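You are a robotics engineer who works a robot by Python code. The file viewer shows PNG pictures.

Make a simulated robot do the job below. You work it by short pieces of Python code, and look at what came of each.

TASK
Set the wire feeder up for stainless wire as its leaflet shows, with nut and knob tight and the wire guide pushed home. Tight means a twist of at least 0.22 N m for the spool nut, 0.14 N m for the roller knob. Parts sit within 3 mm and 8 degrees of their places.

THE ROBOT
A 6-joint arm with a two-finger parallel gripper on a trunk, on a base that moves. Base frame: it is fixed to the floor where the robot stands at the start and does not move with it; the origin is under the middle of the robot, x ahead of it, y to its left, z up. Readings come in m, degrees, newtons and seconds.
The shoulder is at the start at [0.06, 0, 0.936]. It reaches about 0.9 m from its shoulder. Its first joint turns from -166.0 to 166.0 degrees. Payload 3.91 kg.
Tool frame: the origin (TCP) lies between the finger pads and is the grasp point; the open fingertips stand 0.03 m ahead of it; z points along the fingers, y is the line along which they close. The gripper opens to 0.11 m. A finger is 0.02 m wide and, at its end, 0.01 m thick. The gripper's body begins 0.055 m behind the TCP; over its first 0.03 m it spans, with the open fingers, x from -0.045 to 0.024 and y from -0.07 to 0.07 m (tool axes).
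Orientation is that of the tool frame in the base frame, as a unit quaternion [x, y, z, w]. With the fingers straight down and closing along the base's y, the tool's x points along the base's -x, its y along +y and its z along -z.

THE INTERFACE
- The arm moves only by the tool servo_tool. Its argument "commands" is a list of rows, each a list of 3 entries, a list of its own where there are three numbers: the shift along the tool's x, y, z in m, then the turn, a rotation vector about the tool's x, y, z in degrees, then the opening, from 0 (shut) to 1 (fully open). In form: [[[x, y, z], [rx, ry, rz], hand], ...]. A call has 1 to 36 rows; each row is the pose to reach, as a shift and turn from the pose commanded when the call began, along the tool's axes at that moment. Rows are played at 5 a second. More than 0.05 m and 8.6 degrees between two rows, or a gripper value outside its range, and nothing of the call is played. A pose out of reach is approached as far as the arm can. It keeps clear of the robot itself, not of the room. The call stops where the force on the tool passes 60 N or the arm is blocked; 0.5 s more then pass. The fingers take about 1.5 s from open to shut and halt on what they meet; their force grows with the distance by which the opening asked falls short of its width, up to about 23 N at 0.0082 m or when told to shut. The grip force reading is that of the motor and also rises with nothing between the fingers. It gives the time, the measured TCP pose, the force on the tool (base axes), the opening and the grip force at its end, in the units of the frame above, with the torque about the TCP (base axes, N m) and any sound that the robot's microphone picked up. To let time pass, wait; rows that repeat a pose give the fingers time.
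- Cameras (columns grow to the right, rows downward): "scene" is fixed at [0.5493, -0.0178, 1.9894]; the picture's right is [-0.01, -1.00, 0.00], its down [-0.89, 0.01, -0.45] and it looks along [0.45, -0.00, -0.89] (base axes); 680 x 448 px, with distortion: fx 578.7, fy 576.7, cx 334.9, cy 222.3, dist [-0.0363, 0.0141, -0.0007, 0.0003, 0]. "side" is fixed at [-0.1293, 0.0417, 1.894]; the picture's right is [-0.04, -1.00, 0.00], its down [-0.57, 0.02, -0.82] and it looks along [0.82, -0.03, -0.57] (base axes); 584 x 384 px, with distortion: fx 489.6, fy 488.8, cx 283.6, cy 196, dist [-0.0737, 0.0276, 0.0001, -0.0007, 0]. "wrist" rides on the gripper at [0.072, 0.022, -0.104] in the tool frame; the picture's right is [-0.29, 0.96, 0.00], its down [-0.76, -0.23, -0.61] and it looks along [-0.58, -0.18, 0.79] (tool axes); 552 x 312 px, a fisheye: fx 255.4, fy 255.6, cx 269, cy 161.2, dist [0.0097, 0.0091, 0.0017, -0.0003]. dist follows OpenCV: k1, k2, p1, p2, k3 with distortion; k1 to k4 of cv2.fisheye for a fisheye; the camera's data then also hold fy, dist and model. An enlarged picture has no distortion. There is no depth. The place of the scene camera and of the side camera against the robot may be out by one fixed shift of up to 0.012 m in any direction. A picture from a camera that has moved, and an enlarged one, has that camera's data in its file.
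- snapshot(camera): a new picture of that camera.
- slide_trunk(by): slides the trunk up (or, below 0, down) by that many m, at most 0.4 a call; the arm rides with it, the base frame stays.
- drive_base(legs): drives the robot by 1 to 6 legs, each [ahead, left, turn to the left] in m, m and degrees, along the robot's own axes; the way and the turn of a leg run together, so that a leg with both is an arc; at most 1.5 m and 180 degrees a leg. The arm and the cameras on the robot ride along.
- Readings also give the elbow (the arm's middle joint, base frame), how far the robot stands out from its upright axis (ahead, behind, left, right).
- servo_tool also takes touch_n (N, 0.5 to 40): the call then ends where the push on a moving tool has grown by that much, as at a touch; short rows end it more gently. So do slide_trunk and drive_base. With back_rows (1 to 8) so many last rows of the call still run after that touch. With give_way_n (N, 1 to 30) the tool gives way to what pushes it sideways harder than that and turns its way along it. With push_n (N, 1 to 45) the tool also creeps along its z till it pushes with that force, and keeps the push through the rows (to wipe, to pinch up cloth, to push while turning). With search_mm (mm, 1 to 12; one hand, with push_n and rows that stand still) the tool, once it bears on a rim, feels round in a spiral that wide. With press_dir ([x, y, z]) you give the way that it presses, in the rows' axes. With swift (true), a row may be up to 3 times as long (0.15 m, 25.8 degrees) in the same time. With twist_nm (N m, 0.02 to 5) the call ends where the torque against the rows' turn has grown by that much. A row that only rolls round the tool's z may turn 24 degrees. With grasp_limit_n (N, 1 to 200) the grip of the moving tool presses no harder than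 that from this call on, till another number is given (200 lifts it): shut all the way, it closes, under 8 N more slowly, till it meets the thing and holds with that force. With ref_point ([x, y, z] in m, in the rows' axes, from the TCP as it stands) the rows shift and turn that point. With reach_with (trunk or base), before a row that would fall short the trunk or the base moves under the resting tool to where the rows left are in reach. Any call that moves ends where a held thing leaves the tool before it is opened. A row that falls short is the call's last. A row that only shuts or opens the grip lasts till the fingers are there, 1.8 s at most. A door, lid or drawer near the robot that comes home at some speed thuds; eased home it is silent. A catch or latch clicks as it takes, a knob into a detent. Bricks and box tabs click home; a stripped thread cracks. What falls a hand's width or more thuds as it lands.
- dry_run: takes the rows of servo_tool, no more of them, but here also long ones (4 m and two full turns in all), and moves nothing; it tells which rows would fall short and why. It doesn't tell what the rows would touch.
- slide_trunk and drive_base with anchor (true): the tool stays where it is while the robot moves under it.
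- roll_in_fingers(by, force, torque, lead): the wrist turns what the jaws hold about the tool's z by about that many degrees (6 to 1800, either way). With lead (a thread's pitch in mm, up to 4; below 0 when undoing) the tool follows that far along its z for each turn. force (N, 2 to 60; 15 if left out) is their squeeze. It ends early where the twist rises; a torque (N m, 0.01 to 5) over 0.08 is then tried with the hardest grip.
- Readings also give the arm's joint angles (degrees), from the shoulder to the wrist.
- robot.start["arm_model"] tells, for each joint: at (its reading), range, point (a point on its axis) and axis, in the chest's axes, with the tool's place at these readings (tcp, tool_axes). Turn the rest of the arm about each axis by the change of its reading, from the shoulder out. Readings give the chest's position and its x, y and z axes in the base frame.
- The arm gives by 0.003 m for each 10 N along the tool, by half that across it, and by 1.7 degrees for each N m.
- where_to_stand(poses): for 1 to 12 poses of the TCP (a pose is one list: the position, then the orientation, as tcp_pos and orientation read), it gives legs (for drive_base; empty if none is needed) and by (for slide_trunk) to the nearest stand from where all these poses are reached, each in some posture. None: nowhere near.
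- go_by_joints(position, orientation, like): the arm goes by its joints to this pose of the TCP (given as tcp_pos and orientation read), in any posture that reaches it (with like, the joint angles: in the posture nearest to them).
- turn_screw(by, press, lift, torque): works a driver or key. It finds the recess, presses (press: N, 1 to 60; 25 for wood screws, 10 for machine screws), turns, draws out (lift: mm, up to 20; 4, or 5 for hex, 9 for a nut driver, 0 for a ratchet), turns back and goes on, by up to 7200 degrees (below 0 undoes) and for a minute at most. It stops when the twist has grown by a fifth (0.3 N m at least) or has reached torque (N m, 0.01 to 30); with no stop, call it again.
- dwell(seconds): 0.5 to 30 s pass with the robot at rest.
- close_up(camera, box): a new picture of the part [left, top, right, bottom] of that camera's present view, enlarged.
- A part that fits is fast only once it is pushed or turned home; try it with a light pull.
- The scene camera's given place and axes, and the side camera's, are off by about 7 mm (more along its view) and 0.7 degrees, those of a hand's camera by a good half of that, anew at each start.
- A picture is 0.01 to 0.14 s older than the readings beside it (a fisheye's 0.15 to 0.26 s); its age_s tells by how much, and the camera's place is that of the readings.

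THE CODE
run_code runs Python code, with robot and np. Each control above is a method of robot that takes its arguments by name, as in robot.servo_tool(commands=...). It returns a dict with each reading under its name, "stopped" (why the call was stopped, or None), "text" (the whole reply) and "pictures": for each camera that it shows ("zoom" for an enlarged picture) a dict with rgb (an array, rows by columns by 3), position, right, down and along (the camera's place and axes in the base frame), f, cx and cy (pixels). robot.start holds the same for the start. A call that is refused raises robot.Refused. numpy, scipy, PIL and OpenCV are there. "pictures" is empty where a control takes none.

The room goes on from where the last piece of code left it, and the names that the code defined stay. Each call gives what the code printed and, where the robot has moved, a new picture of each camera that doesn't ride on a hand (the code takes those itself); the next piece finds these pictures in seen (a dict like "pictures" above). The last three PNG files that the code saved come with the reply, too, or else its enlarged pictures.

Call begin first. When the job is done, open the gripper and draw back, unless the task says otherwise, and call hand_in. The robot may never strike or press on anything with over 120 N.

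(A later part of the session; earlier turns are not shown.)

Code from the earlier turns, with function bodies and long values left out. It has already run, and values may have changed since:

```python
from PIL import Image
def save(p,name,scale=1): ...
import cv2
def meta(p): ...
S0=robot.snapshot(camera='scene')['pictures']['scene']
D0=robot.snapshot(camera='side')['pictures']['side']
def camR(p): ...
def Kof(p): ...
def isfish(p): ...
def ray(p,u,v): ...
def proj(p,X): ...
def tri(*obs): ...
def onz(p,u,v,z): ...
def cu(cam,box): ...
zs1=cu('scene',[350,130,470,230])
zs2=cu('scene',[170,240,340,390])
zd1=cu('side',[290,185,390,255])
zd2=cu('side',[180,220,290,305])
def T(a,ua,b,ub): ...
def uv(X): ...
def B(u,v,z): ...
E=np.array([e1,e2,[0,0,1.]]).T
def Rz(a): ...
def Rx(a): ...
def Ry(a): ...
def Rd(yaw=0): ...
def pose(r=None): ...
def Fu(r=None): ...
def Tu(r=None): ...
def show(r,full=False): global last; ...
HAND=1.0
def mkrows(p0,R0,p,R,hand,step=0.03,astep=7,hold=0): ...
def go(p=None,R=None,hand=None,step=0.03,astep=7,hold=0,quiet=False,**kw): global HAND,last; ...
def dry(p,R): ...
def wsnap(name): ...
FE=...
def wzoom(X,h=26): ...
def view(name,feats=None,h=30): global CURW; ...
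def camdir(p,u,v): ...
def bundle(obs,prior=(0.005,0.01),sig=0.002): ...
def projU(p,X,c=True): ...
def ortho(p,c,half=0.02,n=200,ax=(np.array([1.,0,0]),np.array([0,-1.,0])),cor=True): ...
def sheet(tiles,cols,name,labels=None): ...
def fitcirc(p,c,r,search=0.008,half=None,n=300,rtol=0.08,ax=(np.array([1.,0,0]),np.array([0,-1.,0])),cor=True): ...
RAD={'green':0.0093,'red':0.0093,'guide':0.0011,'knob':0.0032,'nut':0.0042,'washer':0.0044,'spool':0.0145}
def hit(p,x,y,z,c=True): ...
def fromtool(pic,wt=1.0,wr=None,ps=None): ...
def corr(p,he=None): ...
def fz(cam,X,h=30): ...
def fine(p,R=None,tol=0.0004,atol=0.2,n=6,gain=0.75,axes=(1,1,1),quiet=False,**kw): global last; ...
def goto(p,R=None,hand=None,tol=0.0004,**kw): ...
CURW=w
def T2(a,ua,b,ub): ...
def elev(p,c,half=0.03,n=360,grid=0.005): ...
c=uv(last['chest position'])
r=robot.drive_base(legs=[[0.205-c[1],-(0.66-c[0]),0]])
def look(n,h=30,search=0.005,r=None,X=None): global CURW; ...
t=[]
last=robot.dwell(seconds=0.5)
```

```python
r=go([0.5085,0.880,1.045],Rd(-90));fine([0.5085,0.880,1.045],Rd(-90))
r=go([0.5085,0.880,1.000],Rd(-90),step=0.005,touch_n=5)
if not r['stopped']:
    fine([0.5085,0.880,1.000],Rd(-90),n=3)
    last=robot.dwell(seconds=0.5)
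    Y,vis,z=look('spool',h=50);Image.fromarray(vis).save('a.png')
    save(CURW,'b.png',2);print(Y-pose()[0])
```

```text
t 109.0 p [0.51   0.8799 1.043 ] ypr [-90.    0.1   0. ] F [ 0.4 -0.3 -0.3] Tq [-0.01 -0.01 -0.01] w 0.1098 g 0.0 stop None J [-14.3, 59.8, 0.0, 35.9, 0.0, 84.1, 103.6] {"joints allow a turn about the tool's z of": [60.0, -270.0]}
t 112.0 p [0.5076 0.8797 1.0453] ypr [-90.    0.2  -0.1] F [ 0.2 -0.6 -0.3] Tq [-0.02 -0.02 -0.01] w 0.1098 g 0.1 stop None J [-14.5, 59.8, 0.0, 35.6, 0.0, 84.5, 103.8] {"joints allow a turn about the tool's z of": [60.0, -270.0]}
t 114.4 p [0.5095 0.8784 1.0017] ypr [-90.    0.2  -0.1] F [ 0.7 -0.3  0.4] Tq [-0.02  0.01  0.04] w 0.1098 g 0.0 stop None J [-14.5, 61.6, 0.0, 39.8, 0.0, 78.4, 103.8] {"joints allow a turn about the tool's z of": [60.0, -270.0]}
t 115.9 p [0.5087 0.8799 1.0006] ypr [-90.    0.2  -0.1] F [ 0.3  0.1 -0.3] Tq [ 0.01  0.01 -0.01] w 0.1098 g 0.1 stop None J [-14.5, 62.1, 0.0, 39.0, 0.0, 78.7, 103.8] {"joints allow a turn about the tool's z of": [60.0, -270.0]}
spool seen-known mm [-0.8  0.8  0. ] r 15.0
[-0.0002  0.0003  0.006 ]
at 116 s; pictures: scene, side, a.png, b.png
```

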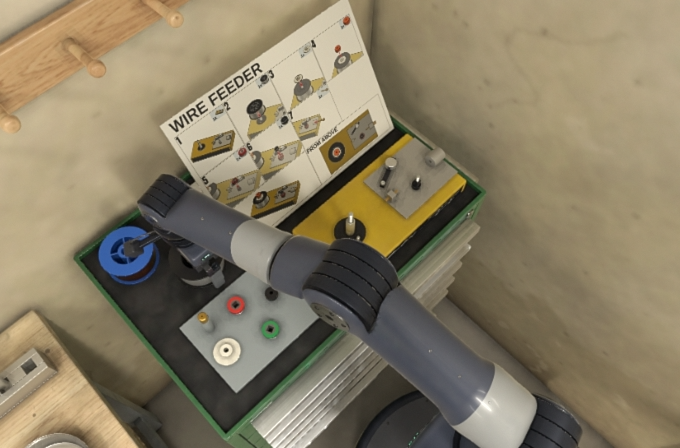

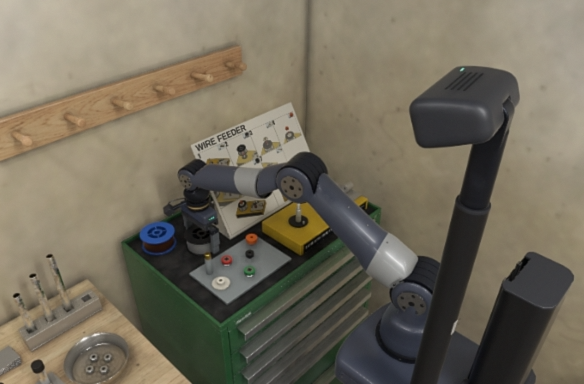

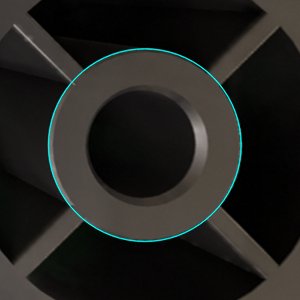

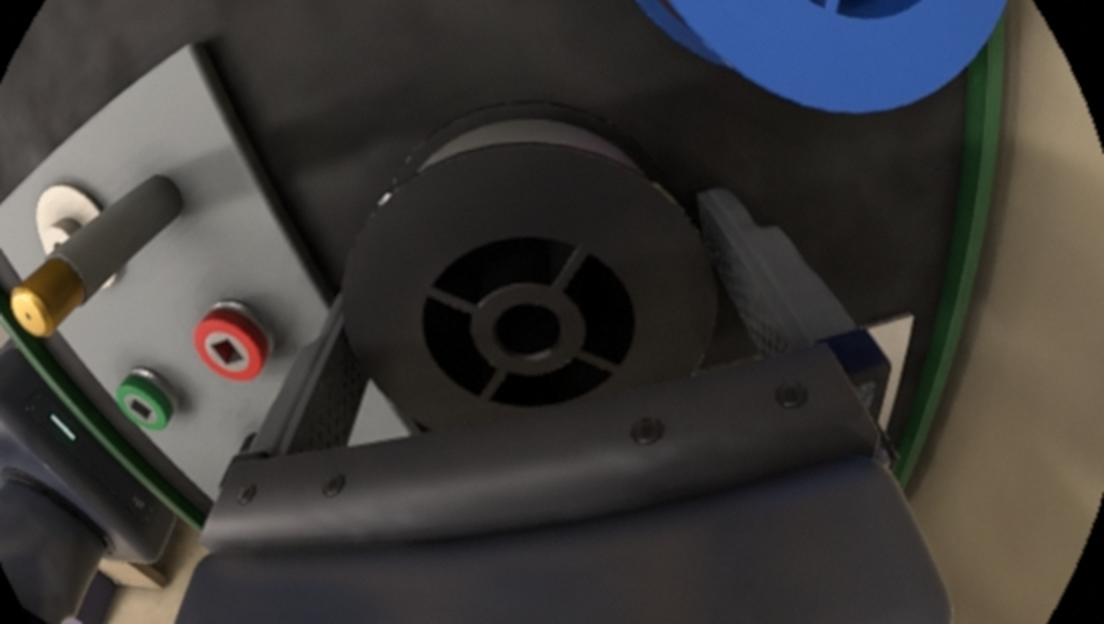

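```python
def grip(h,n=2,**kw):
    global HAND,last
    HAND=h; last=robot.servo_tool(commands=[[[0,0,0],[0,0,0],float(h)]]*n,**kw); show(last); return last
def rel(d,**kw):
    p,R=pose(); return go(p+np.array(d),R,**kw)
grip(0,3)
rel([0,0,0.02],step=0.004)
show(robot.dwell(seconds=1))
p,R=pose();Y,vis,z=look('spool',h=50,X=p+[0,0,0.006]);Image.fromarray(vis).save('a.png');save(CURW,'b.png',2)
```

```text
t 117.4 p [0.5087 0.8805 1.0007] ypr [-90.   -0.3   0.4] F [-0.3 -1.1 -0.5] Tq [ 0.22  0.07 -0.03] w 0.1 g 22.9 stop None J [-14.3, 62.4, 0.0, 38.4, 0.5, 79.3, 103.5] {'mean force': [-0.05, -0.12, 0.33], "joints allow a turn about the tool's z of": [60.0, -270.0]}
t 119.1 p [0.5088 0.8798 1.0206] ypr [-90.   -0.1   0.2] F [  0.3   1.  -10.7] Tq [0.04 0.   0.02] w 0.0999 g 22.8 stop None J [-14.3, 61.0, 0.0, 37.5, 0.4, 81.4, 103.5] {"joints allow a turn about the tool's z of": [60.0, -270.0]}
t 120.1 p [0.5086 0.8799 1.0205] ypr [-90.   -0.1   0.5] F [  0.1   0.  -10.5] Tq [-0.04 -0.02  0.01] w 0.0999 g 23.0 stop None J [-14.3, 61.0, 0.0, 37.5, 0.4, 81.4, 103.6] {'mean force': [-0.15, 0.17, -10.23]}
spool seen-known mm [-0.3  0.3  0. ] r 15.0
at 120 s; pictures: scene, side, a.png, b.png
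```

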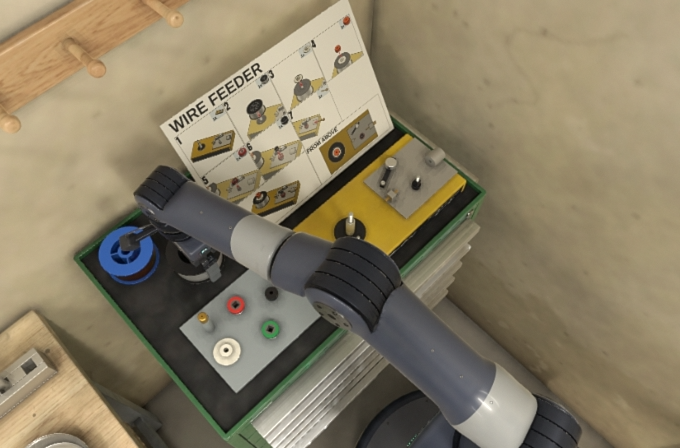

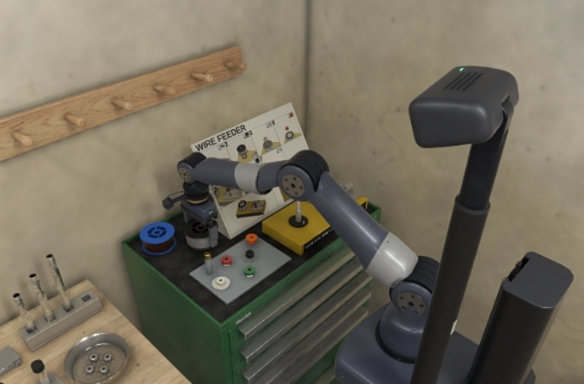

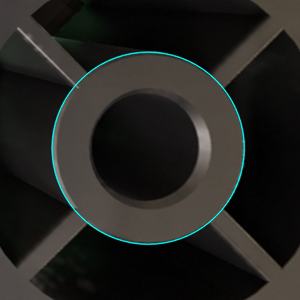

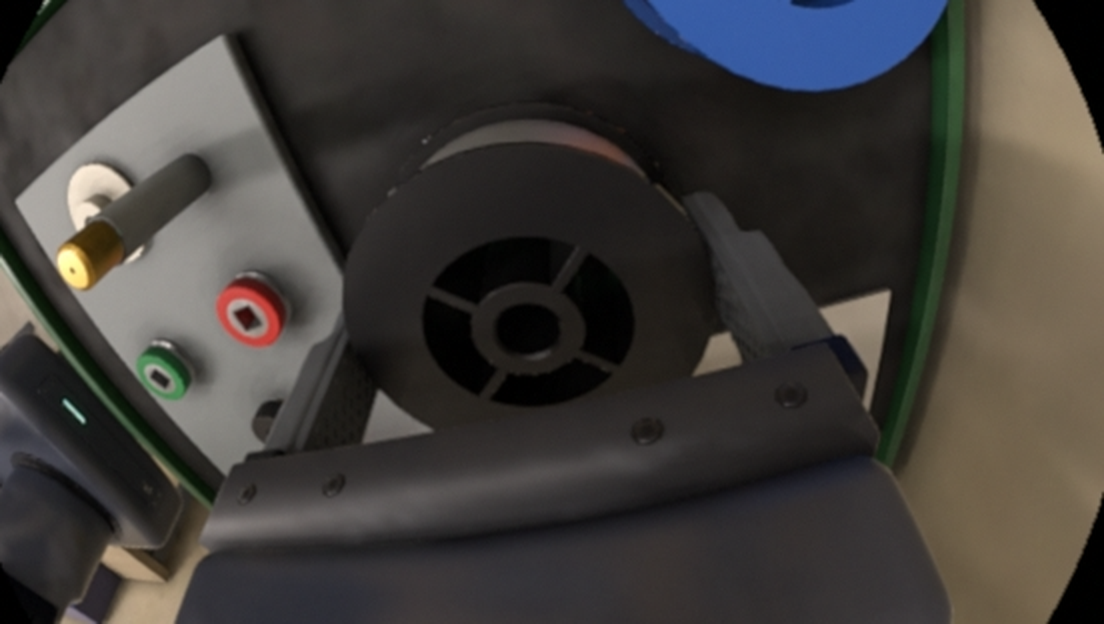

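```python
for p in [[0.509,0.87,1.09],[0.52,0.80,1.14],[0.60,0.73,1.145],[0.7435,0.715,1.145]]:
    r=go(p,Rd(-90),step=0.012)
    if r['stopped']: break
else:
    goto([0.7435,0.715,1.135],Rd(-90),step=0.004)
    last=robot.dwell(seconds=0.5)
    p,R=pose();Y,vis,z=look('spool',h=50,X=p+[0,0,0.006]);save(CURW,'b.png',2)
    save(fz('side',FE['spindle'],35),'a.png',1.6);save(fz('scene',FE['spindle'],45),'c.png',1.4)
```

```text
t 121.7 p [0.5103 0.8703 1.0874] ypr [-89.9   0.1  -0.2] F [  0.6   0.3 -10.1] Tq [ 0.03 -0.01  0.02] w 0.0999 g 22.8 stop None J [-14.6, 56.3, 0.0, 34.8, -0.1, 88.7, 103.9] {"joints allow a turn about the tool's z of": [60.0, -270.0]}
t 123.8 p [0.5204 0.8004 1.1414] ypr [-89.9   0.1  -0.2] F [  0.1  -0.1 -10.4] Tq [0.01 0.07 0.  ] w 0.0999 g 22.6 stop None J [-15.4, 41.4, 0.0, 51.9, -0.1, 86.6, 104.7] {"joints allow a turn about the tool's z of": [60.0, -270.0]}
t 126.0 p [0.5976 0.729  1.1447] ypr [-89.9  -0.2   0.3] F [-0.1  0.1 -9.8] Tq [-0.03  0.03 -0.01] w 0.0999 g 22.6 stop None J [-8.1, 27.5, 0.0, 72.7, 0.3, 79.9, 97.3] {"joints allow a turn about the tool's z of": [70.0, -270.0]}
t 129.0 p [0.7454 0.7163 1.1464] ypr [-89.9   0.2  -0.1] F [-0.6  0.1 -9.4] Tq [-0.01  0.05 -0.01] w 0.0999 g 22.8 stop None J [10.1, 26.0, 0.0, 74.5, 0.0, 79.3, 79.2] {"joints allow a turn about the tool's z of": [90.0, -250.0]}
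t 133.6 p [0.7443 0.7155 1.1341] ypr [-89.9  -0.1  -0. ] F [-0.1  0.3 -9.6] Tq [ 0.   -0.03 -0.03] w 0.0999 g 23.0 stop None J [9.9, 26.5, 0.0, 76.1, 0.0, 77.5, 79.3] {"joints allow a turn about the tool's z of": [90.0, -250.0]}
spool seen-known mm [-0.3  0.3  0. ] r 15.0
at 134 s; pictures: scene, side, b.png, a.png, c.png
```

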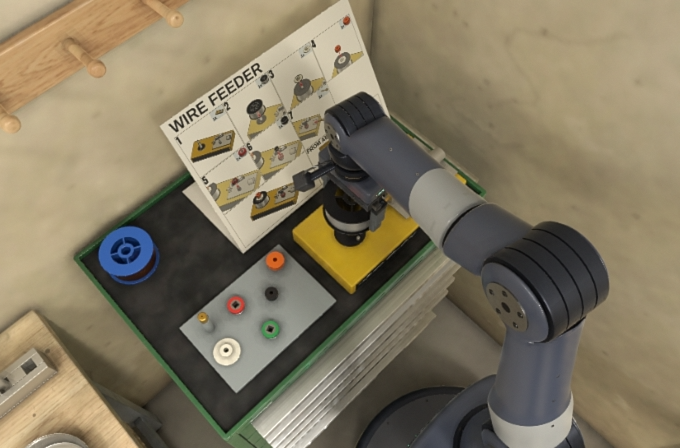

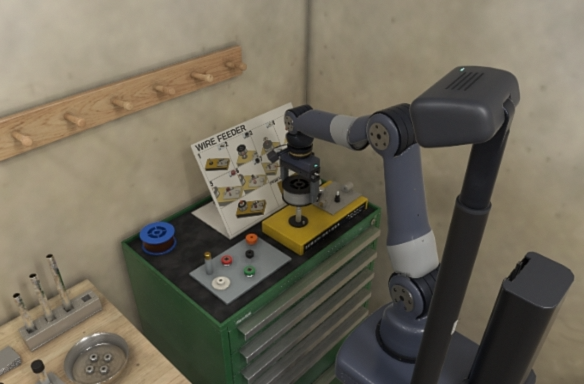

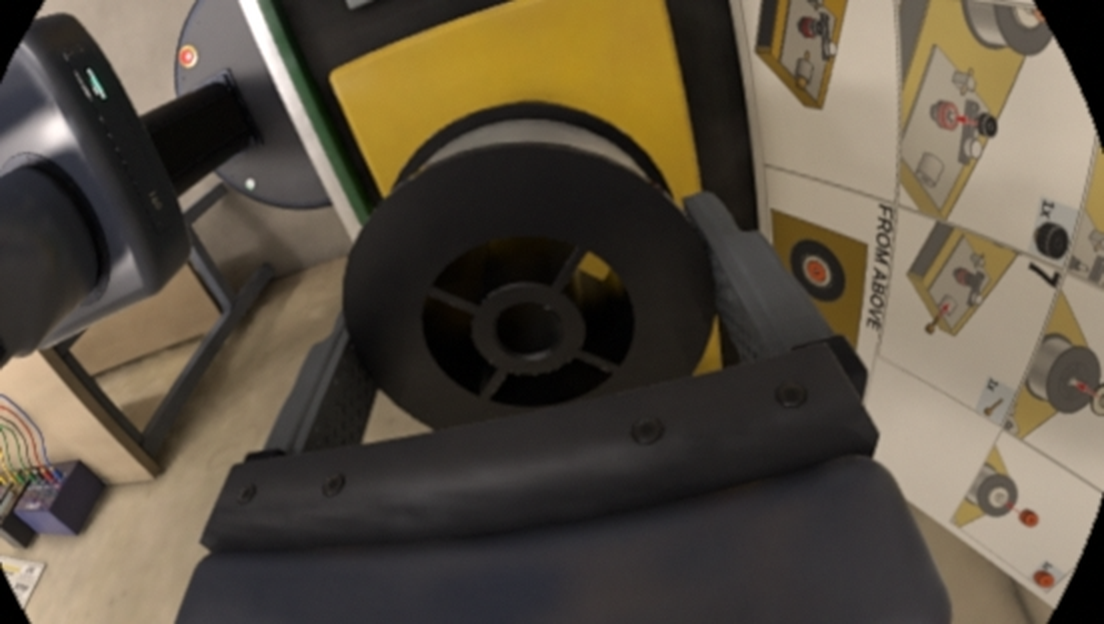

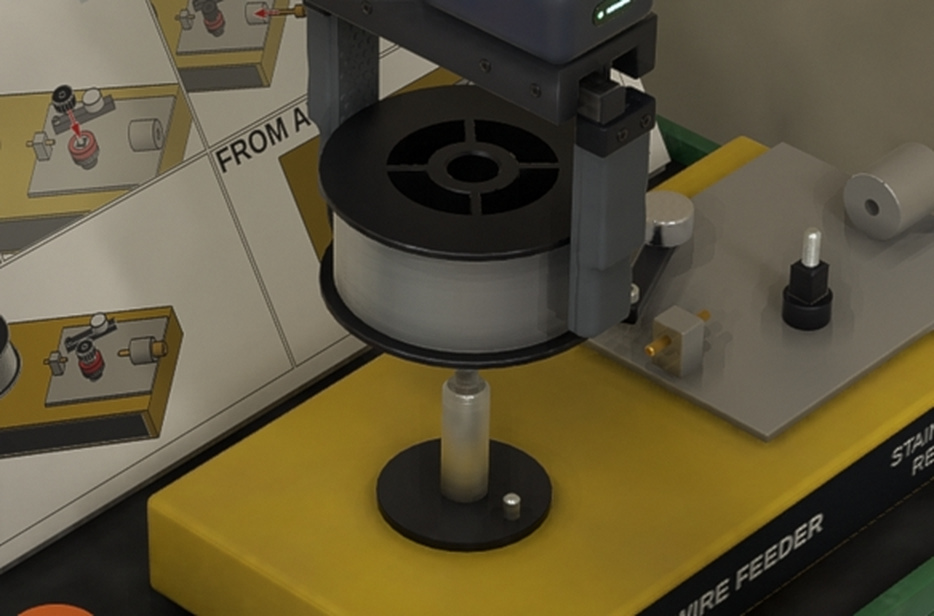

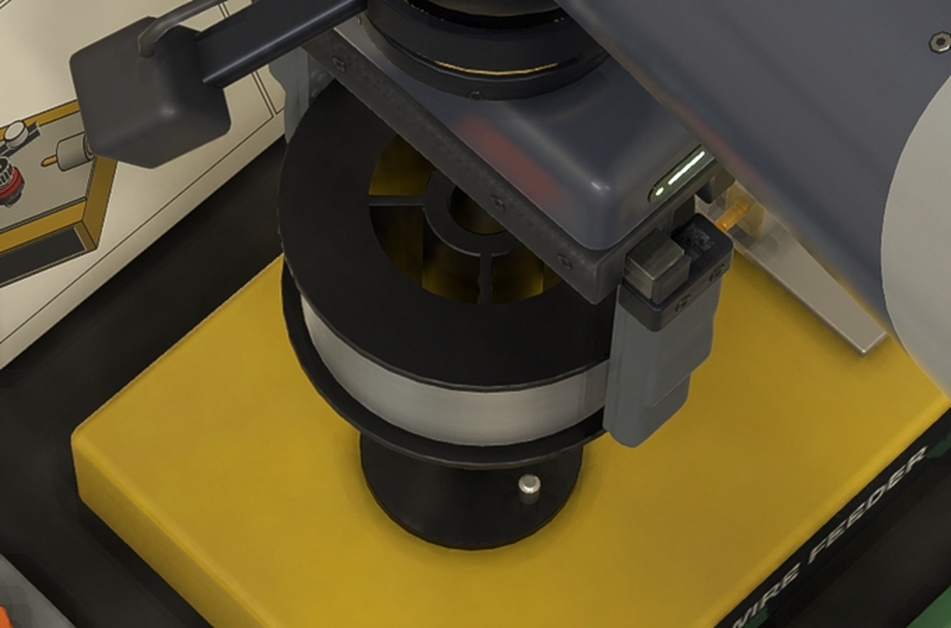

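```python
r=go([0.7442,0.715,1.102],Rd(-90),step=0.004,touch_n=4)
if not r['stopped']:
    fine([0.7442,0.715,1.102],Rd(-90),n=3,axes=(1,1,0))
    r=go([0.7442,0.715,1.044],Rd(-90),step=0.002,touch_n=5)
    show(robot.dwell(seconds=0.5))
save(fz('side',FE['spindle']-[0,0,0.03],35),'a.png',1.6)
```

```text
t 136.5 p [0.7463 0.7134 1.1039] ypr [-89.9   0.1   0.3] F [  0.4  -0.1 -10.5] Tq [0.   0.   0.02] w 0.0999 g 23.3 stop None J [10.4, 28.0, 0.0, 79.6, 0.4, 72.3, 78.8] {"joints allow a turn about the tool's z of": [90.0, -250.0]}
t 138.4 p [0.7438 0.715  1.1024] ypr [-89.9  -0.2   0.1] F [ -0.4   0.6 -10. ] Tq [-0.03 -0.01 -0.02] w 0.0999 g 22.7 stop None J [9.9, 28.2, 0.0, 79.4, 0.0, 72.4, 79.4] {"joints allow a turn about the tool's z of": [90.0, -250.0]}
t 143.8 p [0.7445 0.7157 1.0592] ypr [-89.9  -0.2   0.1] F [ -1.9  -1.9 -11. ] Tq [-0.01  0.01  0.03] w 0.0999 g 22.6 stop stopped in row 25: the force on the tool changed by as much as was asked; the commanded pose now lies on the row's line, as far along as the tool got J [9.9, 31.2, 0.0, 82.9, 0.0, 65.9, 79.3] {"joints allow a turn about the tool's z of": [90.0, -250.0], 'stopped in row 25': "the force on the tool changed by as much as was asked; the commanded pose now lies on the row's line, as far along as the tool got"}
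t 144.3 p [0.7445 0.7157 1.0592] ypr [-89.9  -0.2   0.1] F [ -1.8  -1.6 -10.4] Tq [-0.04  0.05 -0.02] w 0.0999 g 23.0 stop None J [9.9, 31.2, 0.0, 82.9, 0.0, 65.9, 79.3] {'mean force': [-2.39, -0.26, -10.42]}
at 144 s; pictures: scene, side, a.png
```

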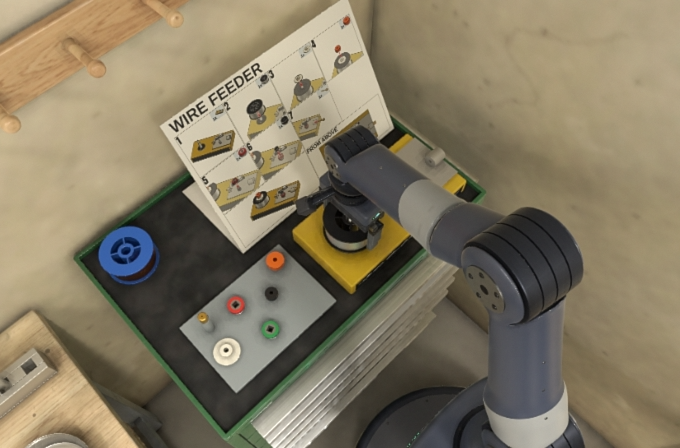

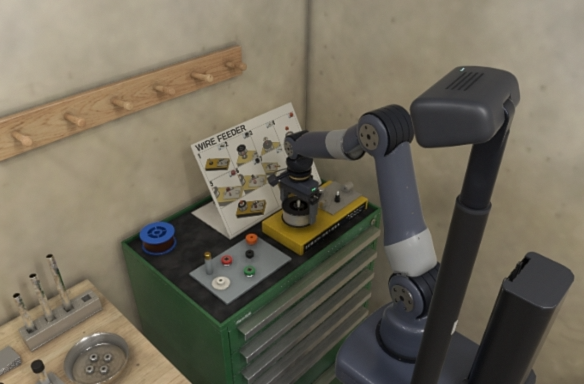

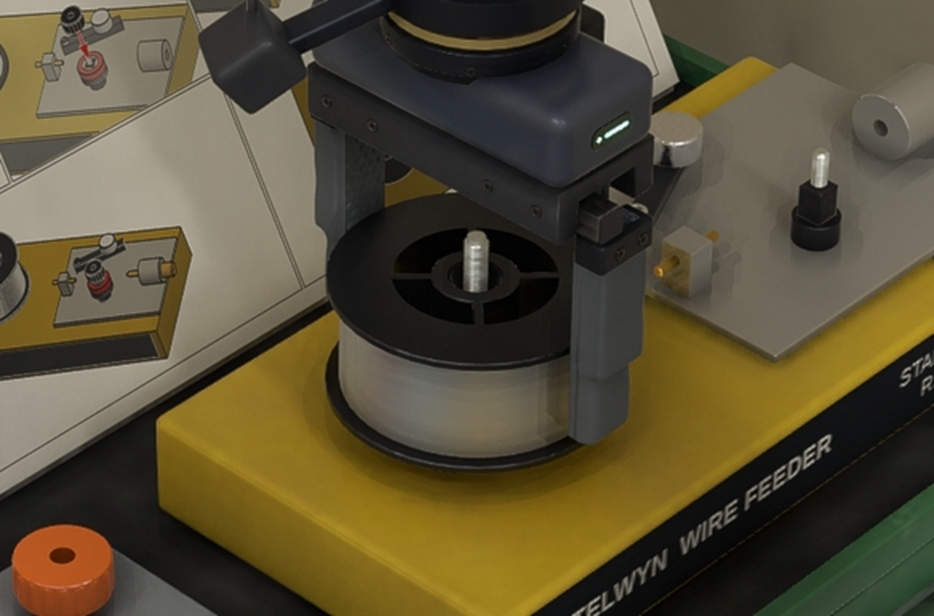

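```python
rel([-0.001,-0.0003,0],hold=2)
p,R=pose()
r=go([p[0],p[1],1.044],Rd(-90),step=0.0015,touch_n=8)
show(robot.dwell(seconds=0.5))
save(fz('side',FE['spindle']-[0,0,0.03],35),'a.png',1.6)
```

```text
t 145.0 p [0.7444 0.7157 1.0595] ypr [-89.9  -0.2   0.1] F [ 0.1 -0.2 -8.8] Tq [-0.03 -0.    0.  ] w 0.0999 g 22.9 stop None J [9.9, 31.1, 0.0, 83.0, 0.0, 65.9, 79.4] {'mean force': [0.08, -0.27, -10.14], "joints allow a turn about the tool's z of": [90.0, -250.0]}
t 147.6 p [0.7436 0.7156 1.0493] ypr [-89.9  -0.2   0.1] F [ -1.   -0.4 -10.5] Tq [-0.08  0.01  0.01] w 0.0999 g 22.7 stop stopped in row 10: the force on the tool changed by as much as was asked; the commanded pose now lies on the row's line, as far along as the tool got J [9.9, 32.1, 0.0, 83.6, 0.0, 64.4, 79.4] {"joints allow a turn about the tool's z of": [90.0, -250.0], 'stopped in row 10': "the force on the tool changed by as much as was asked; the commanded pose now lies on the row's line, as far along as the tool got"}
t 148.1 p [0.7436 0.7156 1.0493] ypr [-89.9  -0.2   0.2] F [ -1.1  -0.5 -10.2] Tq [-0.07 -0.02 -0.02] w 0.0999 g 22.9 stop None J [9.9, 32.1, 0.0, 83.6, 0.0, 64.4, 79.4] {'mean force': [-0.95, 0.16, -10.24]}
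at 148 s; pictures: scene, side, a.png
```

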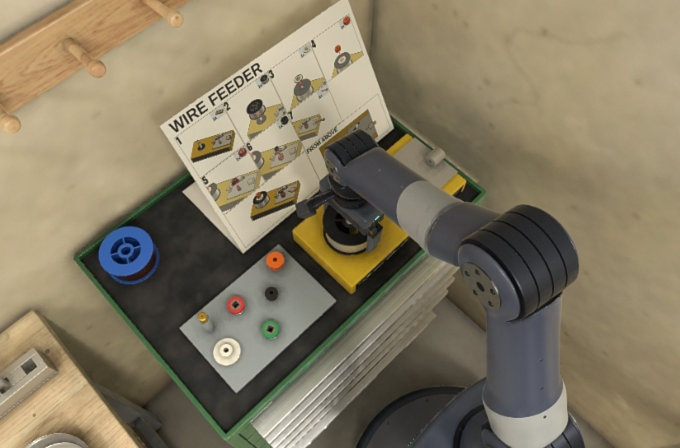

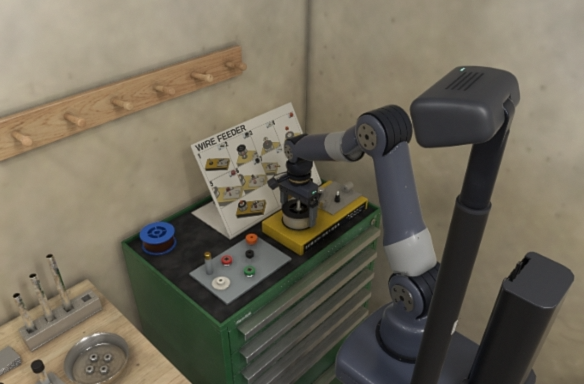

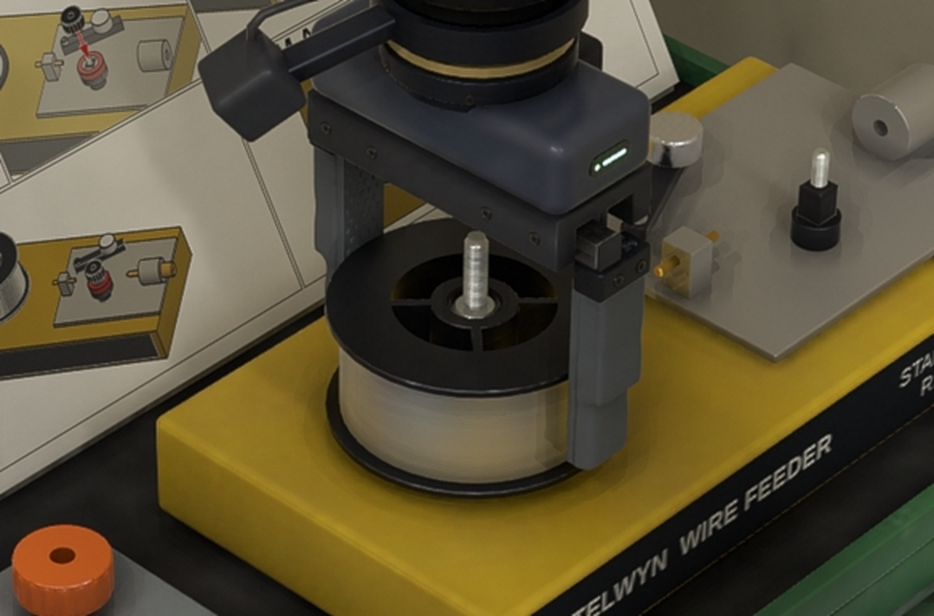

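```python
rel([0,0,-0.003],step=0.001,hold=2)
print(Fu())
if Fu()[2]>-6:
    grip(1,2)
    p,R=pose();go([0.7435,0.715,1.13],Rd(-90),step=0.01)
    last=robot.dwell(seconds=0.5)
    Y,vis,z=look('spool',h=50,X=np.array([0.7435,0.715,1.0555]));Y2,vis2,z=look('spindle');sheet([vis,vis2],2,'b.png');save(CURW,'c.png',2)
save(fz('side',FE['spindle']-[0,0,0.03],30),'a.png',1.6)
```

```text
t 149.1 p [0.7437 0.7154 1.0493] ypr [-89.9  -0.2   0.1] F [-1.1  2.3 -1.8] Tq [-0.14  0.04 -0.05] w 0.0999 g 22.6 stop None J [9.9, 32.1, 0.0, 83.7, 0.0, 64.4, 79.4] {'mean force': [1.02, 2.33, -1.85], "joints allow a turn about the tool's z of": [90.0, -250.0]}
[-1.0954  2.3174 -1.8   ]
t 150.3 p [0.7439 0.7156 1.0501] ypr [-89.9  -0.2   0.1] F [-0.3 -0.3 -0.3] Tq [0.03 0.01 0.02] w 0.1099 g 0.0 stop None J [9.9, 32.0, 0.0, 83.7, 0.0, 64.4, 79.4] {'mean force': [-0.12, 0.09, -2.65], "joints allow a turn about the tool's z of": [90.0, -250.0]}
t 152.4 p [0.7422 0.7125 1.126 ] ypr [-90.3   0.3  -0.1] F [ 0.1  0.1 -0.3] Tq [ 0.04 -0.01 -0.01] w 0.1099 g 0.1 stop None J [9.8, 26.3, 0.0, 77.9, 0.0, 75.5, 79.8] {"joints allow a turn about the tool's z of": [90.0, -250.0]}
spool seen-known mm [-0.5  0.4  0. ] r 14.9
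spindle seen-known mm [-0.5  0.7  0. ] r 3.0
at 153 s; pictures: scene, side, b.png, c.png, a.png
```

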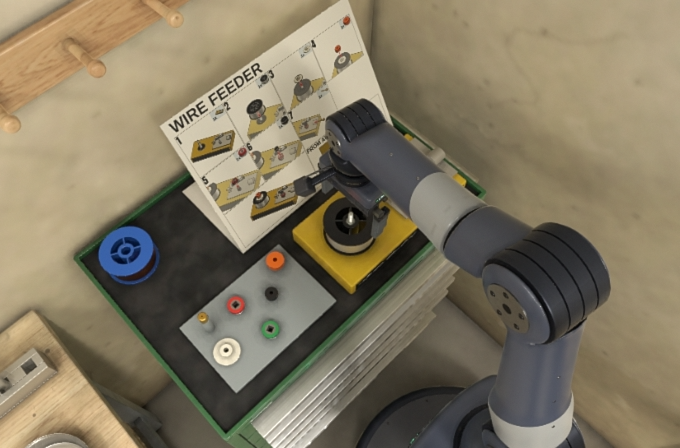

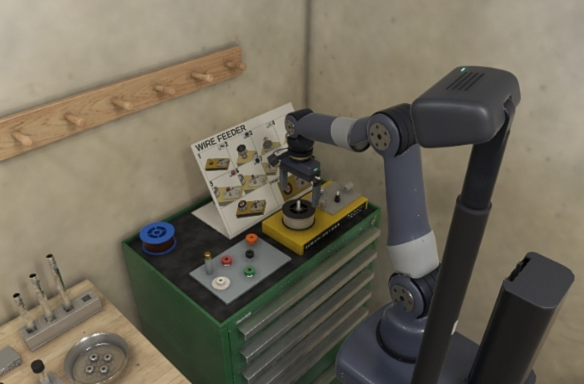

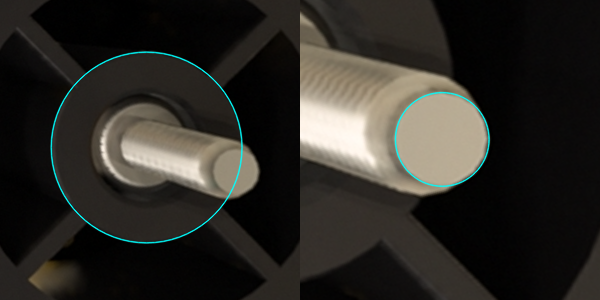

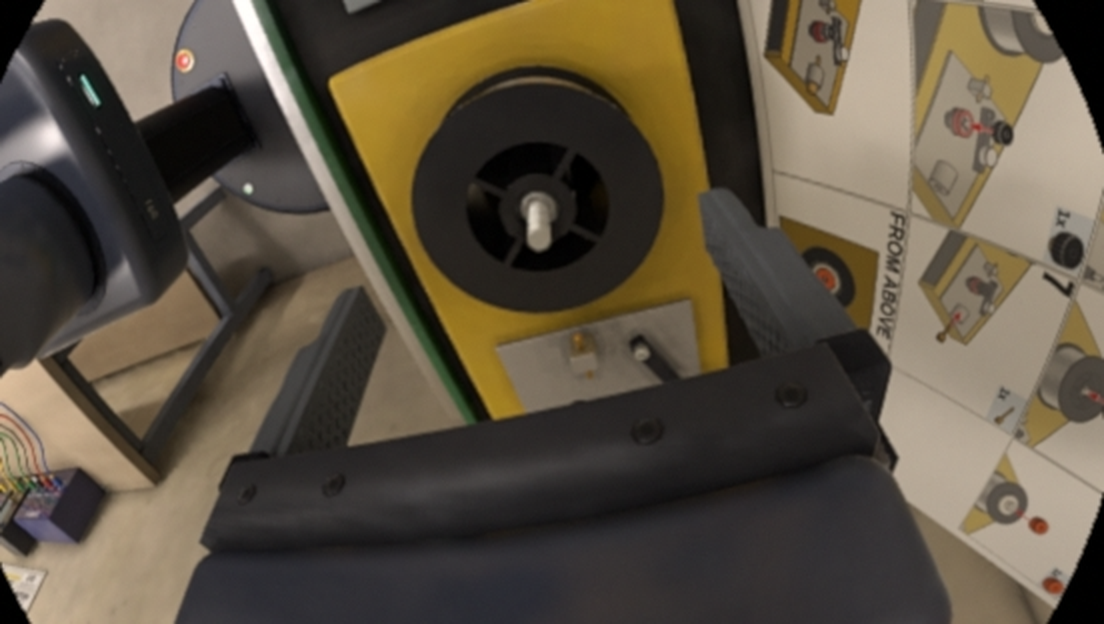

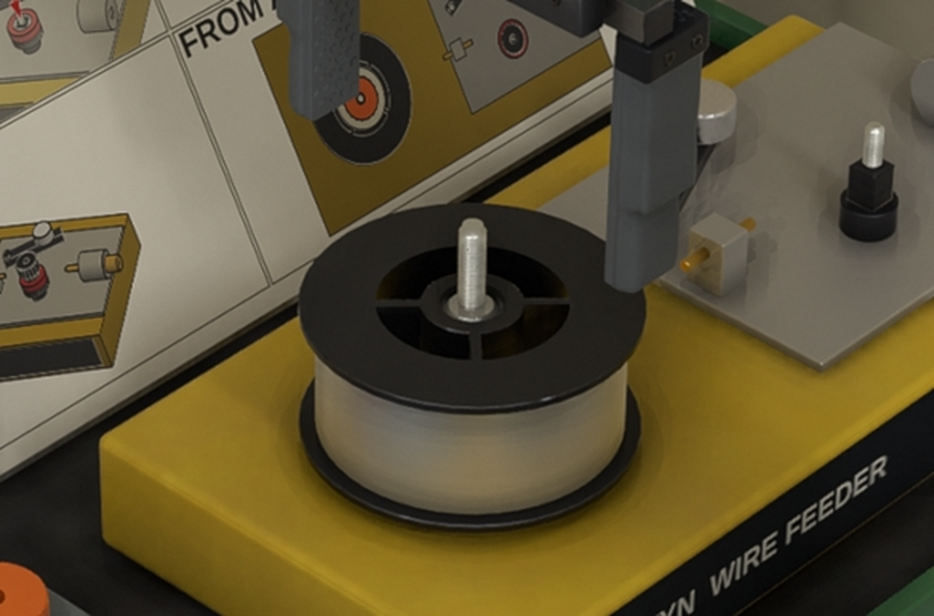

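```python
go([0.70,0.70,1.15],Rd(-45));go([0.4381,0.7116,1.13],Rd(0),hand=0.4)
goto([0.4381,0.7116,1.03],Rd(0),step=0.015)
last=robot.dwell(seconds=0.5)
Y,vis,z=look('washer');print(Y-pose()[0]);save(CURW,'b.png',2);save(z,'a.png',1.5)
```

```text
t 154.6 p [0.6991 0.6997 1.1502] ypr [-45.3   0.2  -0.4] F [-0.8 -0.4  0.5] Tq [-0.01  0.01  0.02] w 0.1099 g 0.1 stop None J [4.4, 22.6, 0.0, 78.8, -0.3, 78.4, 40.1] {"joints allow a turn about the tool's z of": [130.0, -210.0]}
t 157.4 p [0.4419 0.7112 1.1309] ypr [0.3 0.  0.1] F [-1.1 -0.3  0. ] Tq [0.01 0.02 0.  ] w 0.0441 g 0.0 stop None J [-26.7, 32.6, 0.0, 67.7, 0.0, 79.7, 25.8] {"joints allow a turn about the tool's z of": [140.0, -190.0]}
t 162.2 p [0.4372 0.7121 1.0325] ypr [ 0.2 -0.  -0.1] F [-0.3 -0.5 -0.3] Tq [ 0.03 -0.01  0.01] w 0.0441 g 0.0 stop None J [-27.1, 39.0, 0.0, 75.7, 0.0, 65.4, 26.2] {"joints allow a turn about the tool's z of": [140.0, -190.0]}
washer seen-known mm [ 0.4 -3.7  0. ] r 4.1
[ 0.0013 -0.0042 -0.049 ]
at 163 s; pictures: scene, side, b.png, a.png
```

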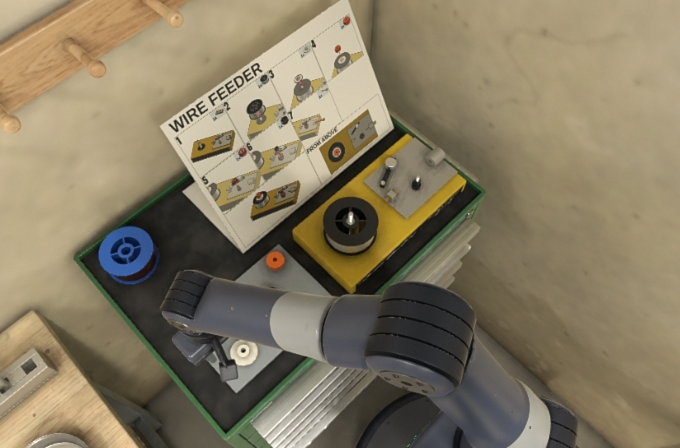

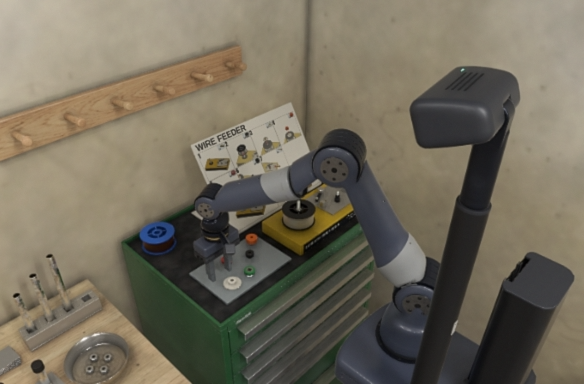

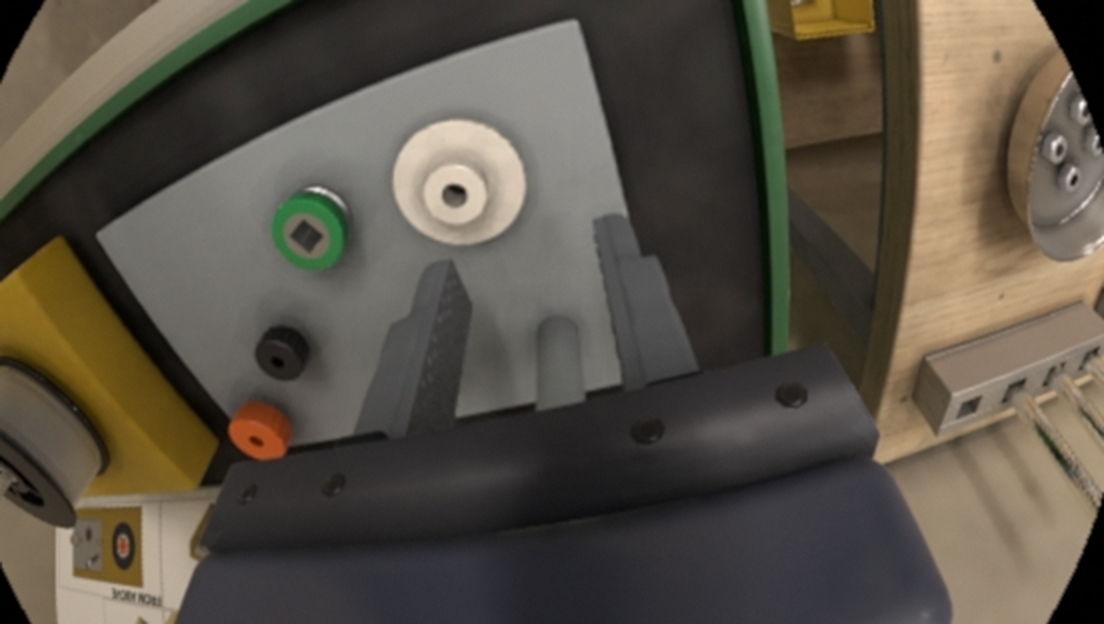

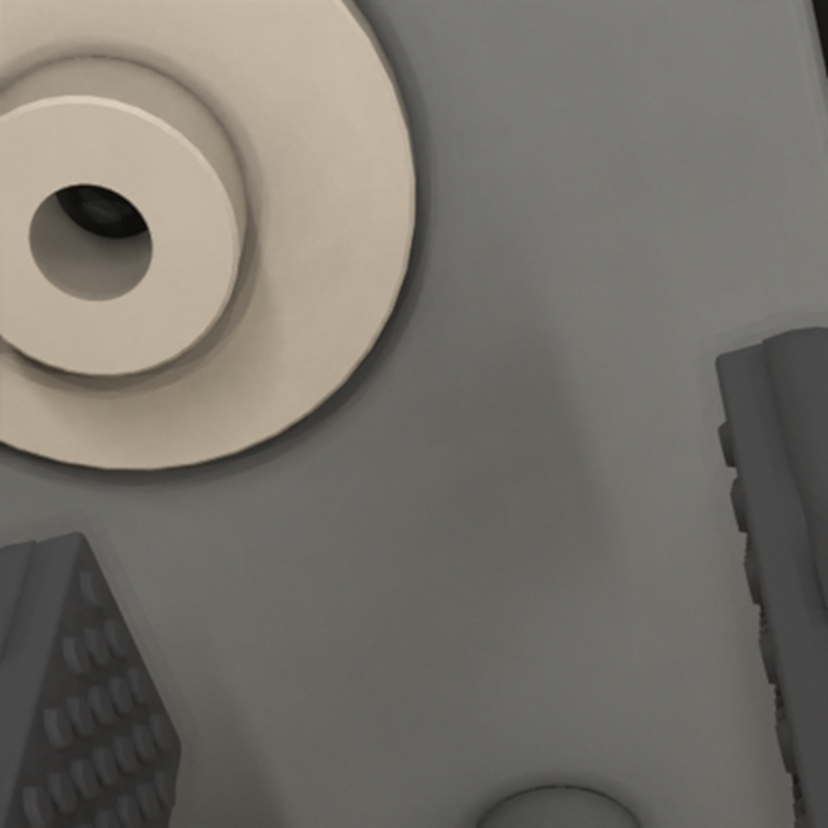

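```python
X=hit(z,91/1.5,242/1.5,0.9833);print(X)
FE['washer']=X
t=[]
for n in ['washer','green','knob','nut']: 
    Y,vis,z=look(n);t.append(vis)
    if n=='washer': FE['washer']=Y
go([0.49,0.74,1.12],Rd(0));last=robot.dwell(seconds=0.5)
for n in ['washer','red','guide','green']: t.append(look(n)[1])
sheet(t,4,'a.png');save(CURW,'b.png',2);print(FE['washer'])
```

```text
[0.4571 0.69   0.9833]
washer seen-known mm [0.1 0.1 0. ] r 4.5
green seen-known mm [-1.1 -0.2  0. ] r 9.5
knob seen-known mm [-0.5 -0.3  0. ] r 3.3
nut seen-known mm [-0.  -0.1  0. ] r 4.3
t 164.0 p [0.4896 0.74   1.1198] ypr [ 0.2 -0.  -0.1] F [0.1 0.6 0.2] Tq [-0.01 -0.    0.03] w 0.0441 g 0.1 stop None J [-20.4, 34.4, 0.0, 66.9, 0.0, 78.8, 19.5] {"joints allow a turn about the tool's z of": [150.0, -190.0]}
washer seen-known mm [0.1 0.2 0. ] r 4.5
red seen-known mm [-1.1 -0.2  0. ] r 9.5
guide seen-known mm [-0.5  0.3  0. ] r 1.1
green seen-known mm [-1.3 -0.2  0. ] r 9.5
[0.4571 0.6901 0.9833]
at 164 s; pictures: scene, side, a.png, b.png
```

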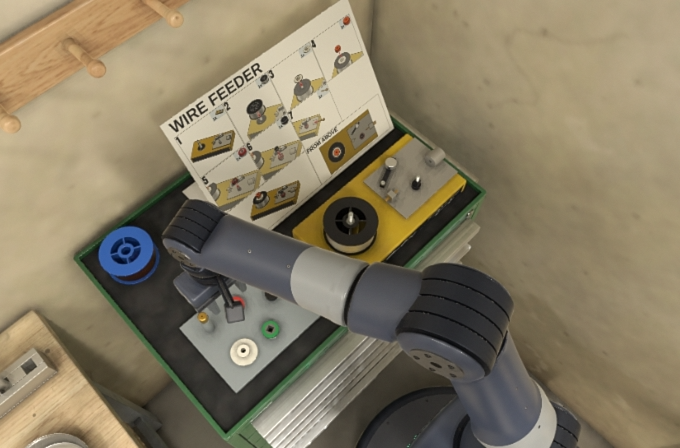

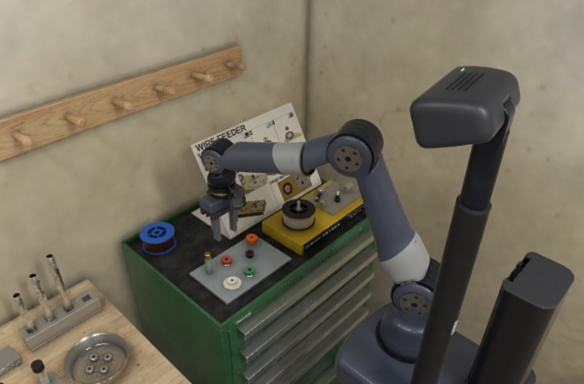

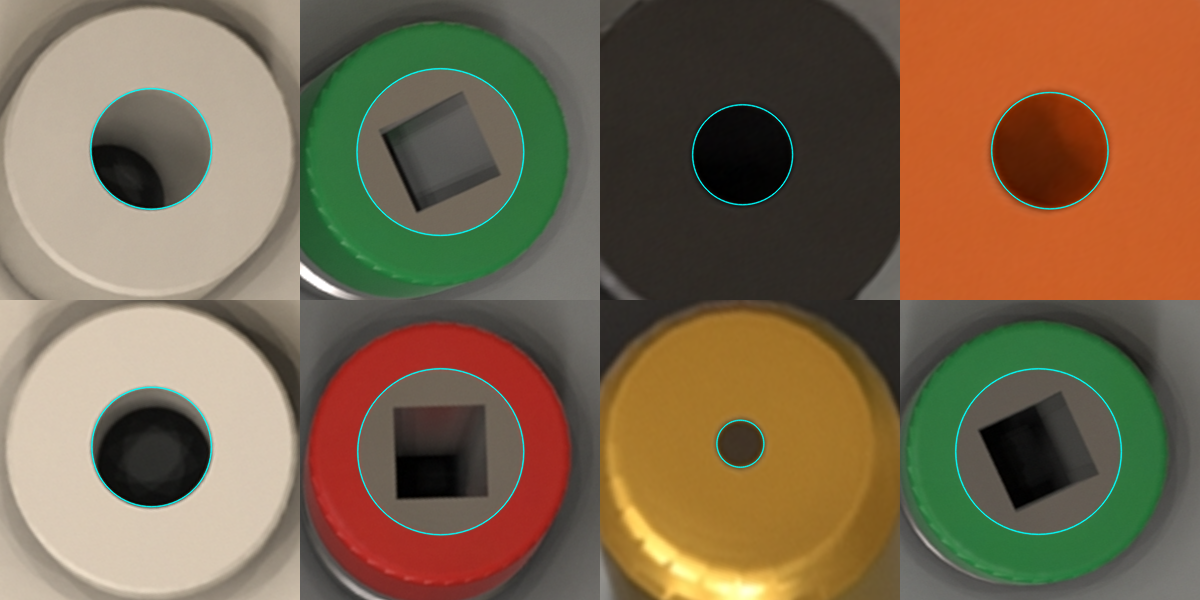

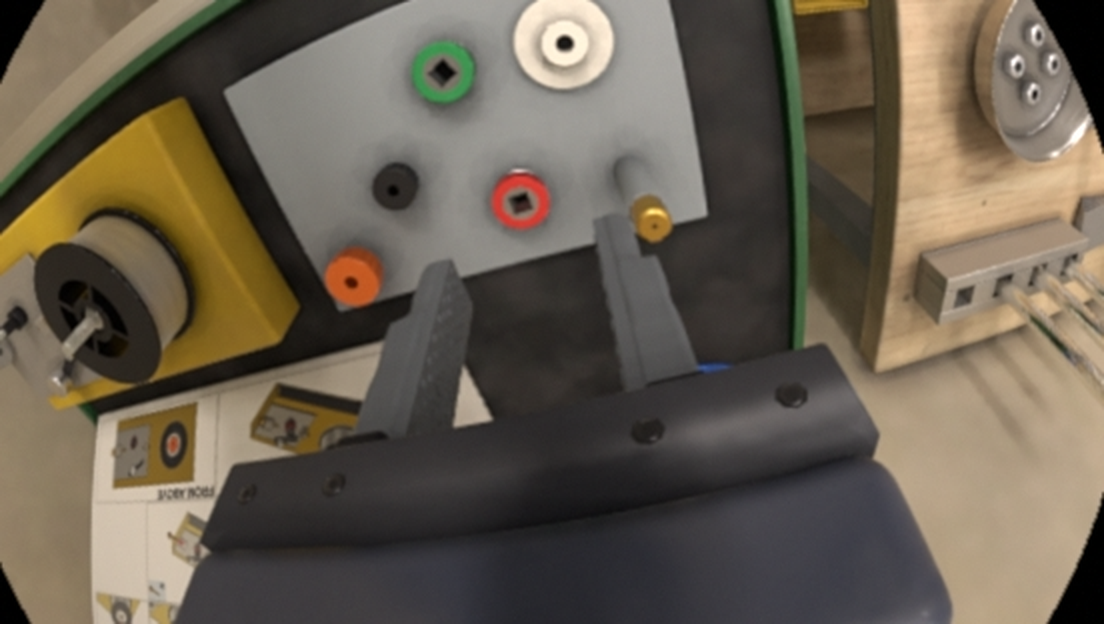

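```python
tp=np.array([0.4571,0.6901,1.03])
go([0.4571,0.6901,1.08],Rd(0),hand=0.33);go(tp,Rd(0),step=0.01)
for i in range(3):
    last=robot.servo_tool(commands=[[[0,0,0],[0,0,0],HAND]]*2);print('hold',((pose()[0]-tp)*1000).round(1))
for i in range(7):
    p0,R0=pose();d=(tp-p0)*0.5
    last=robot.servo_tool(commands=[[list(R0.T@d),[0,0,0],HAND]]*2);print('cmd',(d*1000).round(1),'err',((pose()[0]-tp)*1000).round(1),last['joint angles'])
last=robot.dwell(seconds=0.5)
Y,vis,z=look('washer');print(Y-pose()[0]);save(CURW,'b.png',2)
```

```text
t 165.4 p [0.4571 0.6876 1.0802] ypr [-0.2 -0.1 -0.3] F [-0.9  0.3 -0.3] Tq [-0.05  0.02  0.01] w 0.0361 g 0.0 stop None J [-26.3, 31.4, 0.0, 78.8, -0.2, 70.0, 25.9] {"joints allow a turn about the tool's z of": [140.0, -190.0]}
t 167.0 p [0.4568 0.6903 1.0255] ypr [-0.2 -0.  -0.1] F [ 0.1 -0.3 -1.2] Tq [ 0.02 -0.02 -0.03] w 0.0361 g 0.2 stop None J [-26.0, 35.8, 0.0, 82.3, 0.1, 61.9, 25.5] {"joints allow a turn about the tool's z of": [140.0, -190.0]}
hold [ 1.   1.9 -3. ]
hold [ 1.   1.9 -3.1]
hold [ 0.9  1.9 -2.9]
cmd [-0.4 -0.9  1.5] err [-0.9  0.7 -2.8] [-26.1, 35.6, 0.0, 82.1, 0.0, 62.2, 25.6]
cmd [ 0.5 -0.3  1.4] err [0.9 0.7 0.9] [-26.1, 35.3, 0.0, 82.2, 0.1, 62.3, 25.6]
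cmd [-0.4 -0.4 -0.4] err [0.8 0.8 0.8] [-26.1, 35.4, 0.0, 82.2, 0.1, 62.3, 25.6]
cmd [-0.4 -0.4 -0.4] err [-0.3  0.1 -0.2] [-26.2, 35.3, 0.0, 82.2, 0.1, 62.3, 25.7]
cmd [ 0.2 -0.   0.1] err [-0.7  0.6  0.1] [-26.1, 35.3, 0.0, 82.1, 0.1, 62.4, 25.6]
cmd [ 0.4 -0.3 -0. ] err [-0.7  0.6  0.1] [-26.1, 35.3, 0.0, 82.1, 0.1, 62.4, 25.7]
cmd [ 0.4 -0.3 -0. ] err [-0.2  0.6  0.1] [-26.0, 35.2, 0.0, 82.4, 0.1, 62.3, 25.5]
washer seen-known mm [-1.2 -0.3  0. ] r 4.5
[-0.001  -0.0009 -0.0468]
at 173 s; pictures: scene, side, b.png
```

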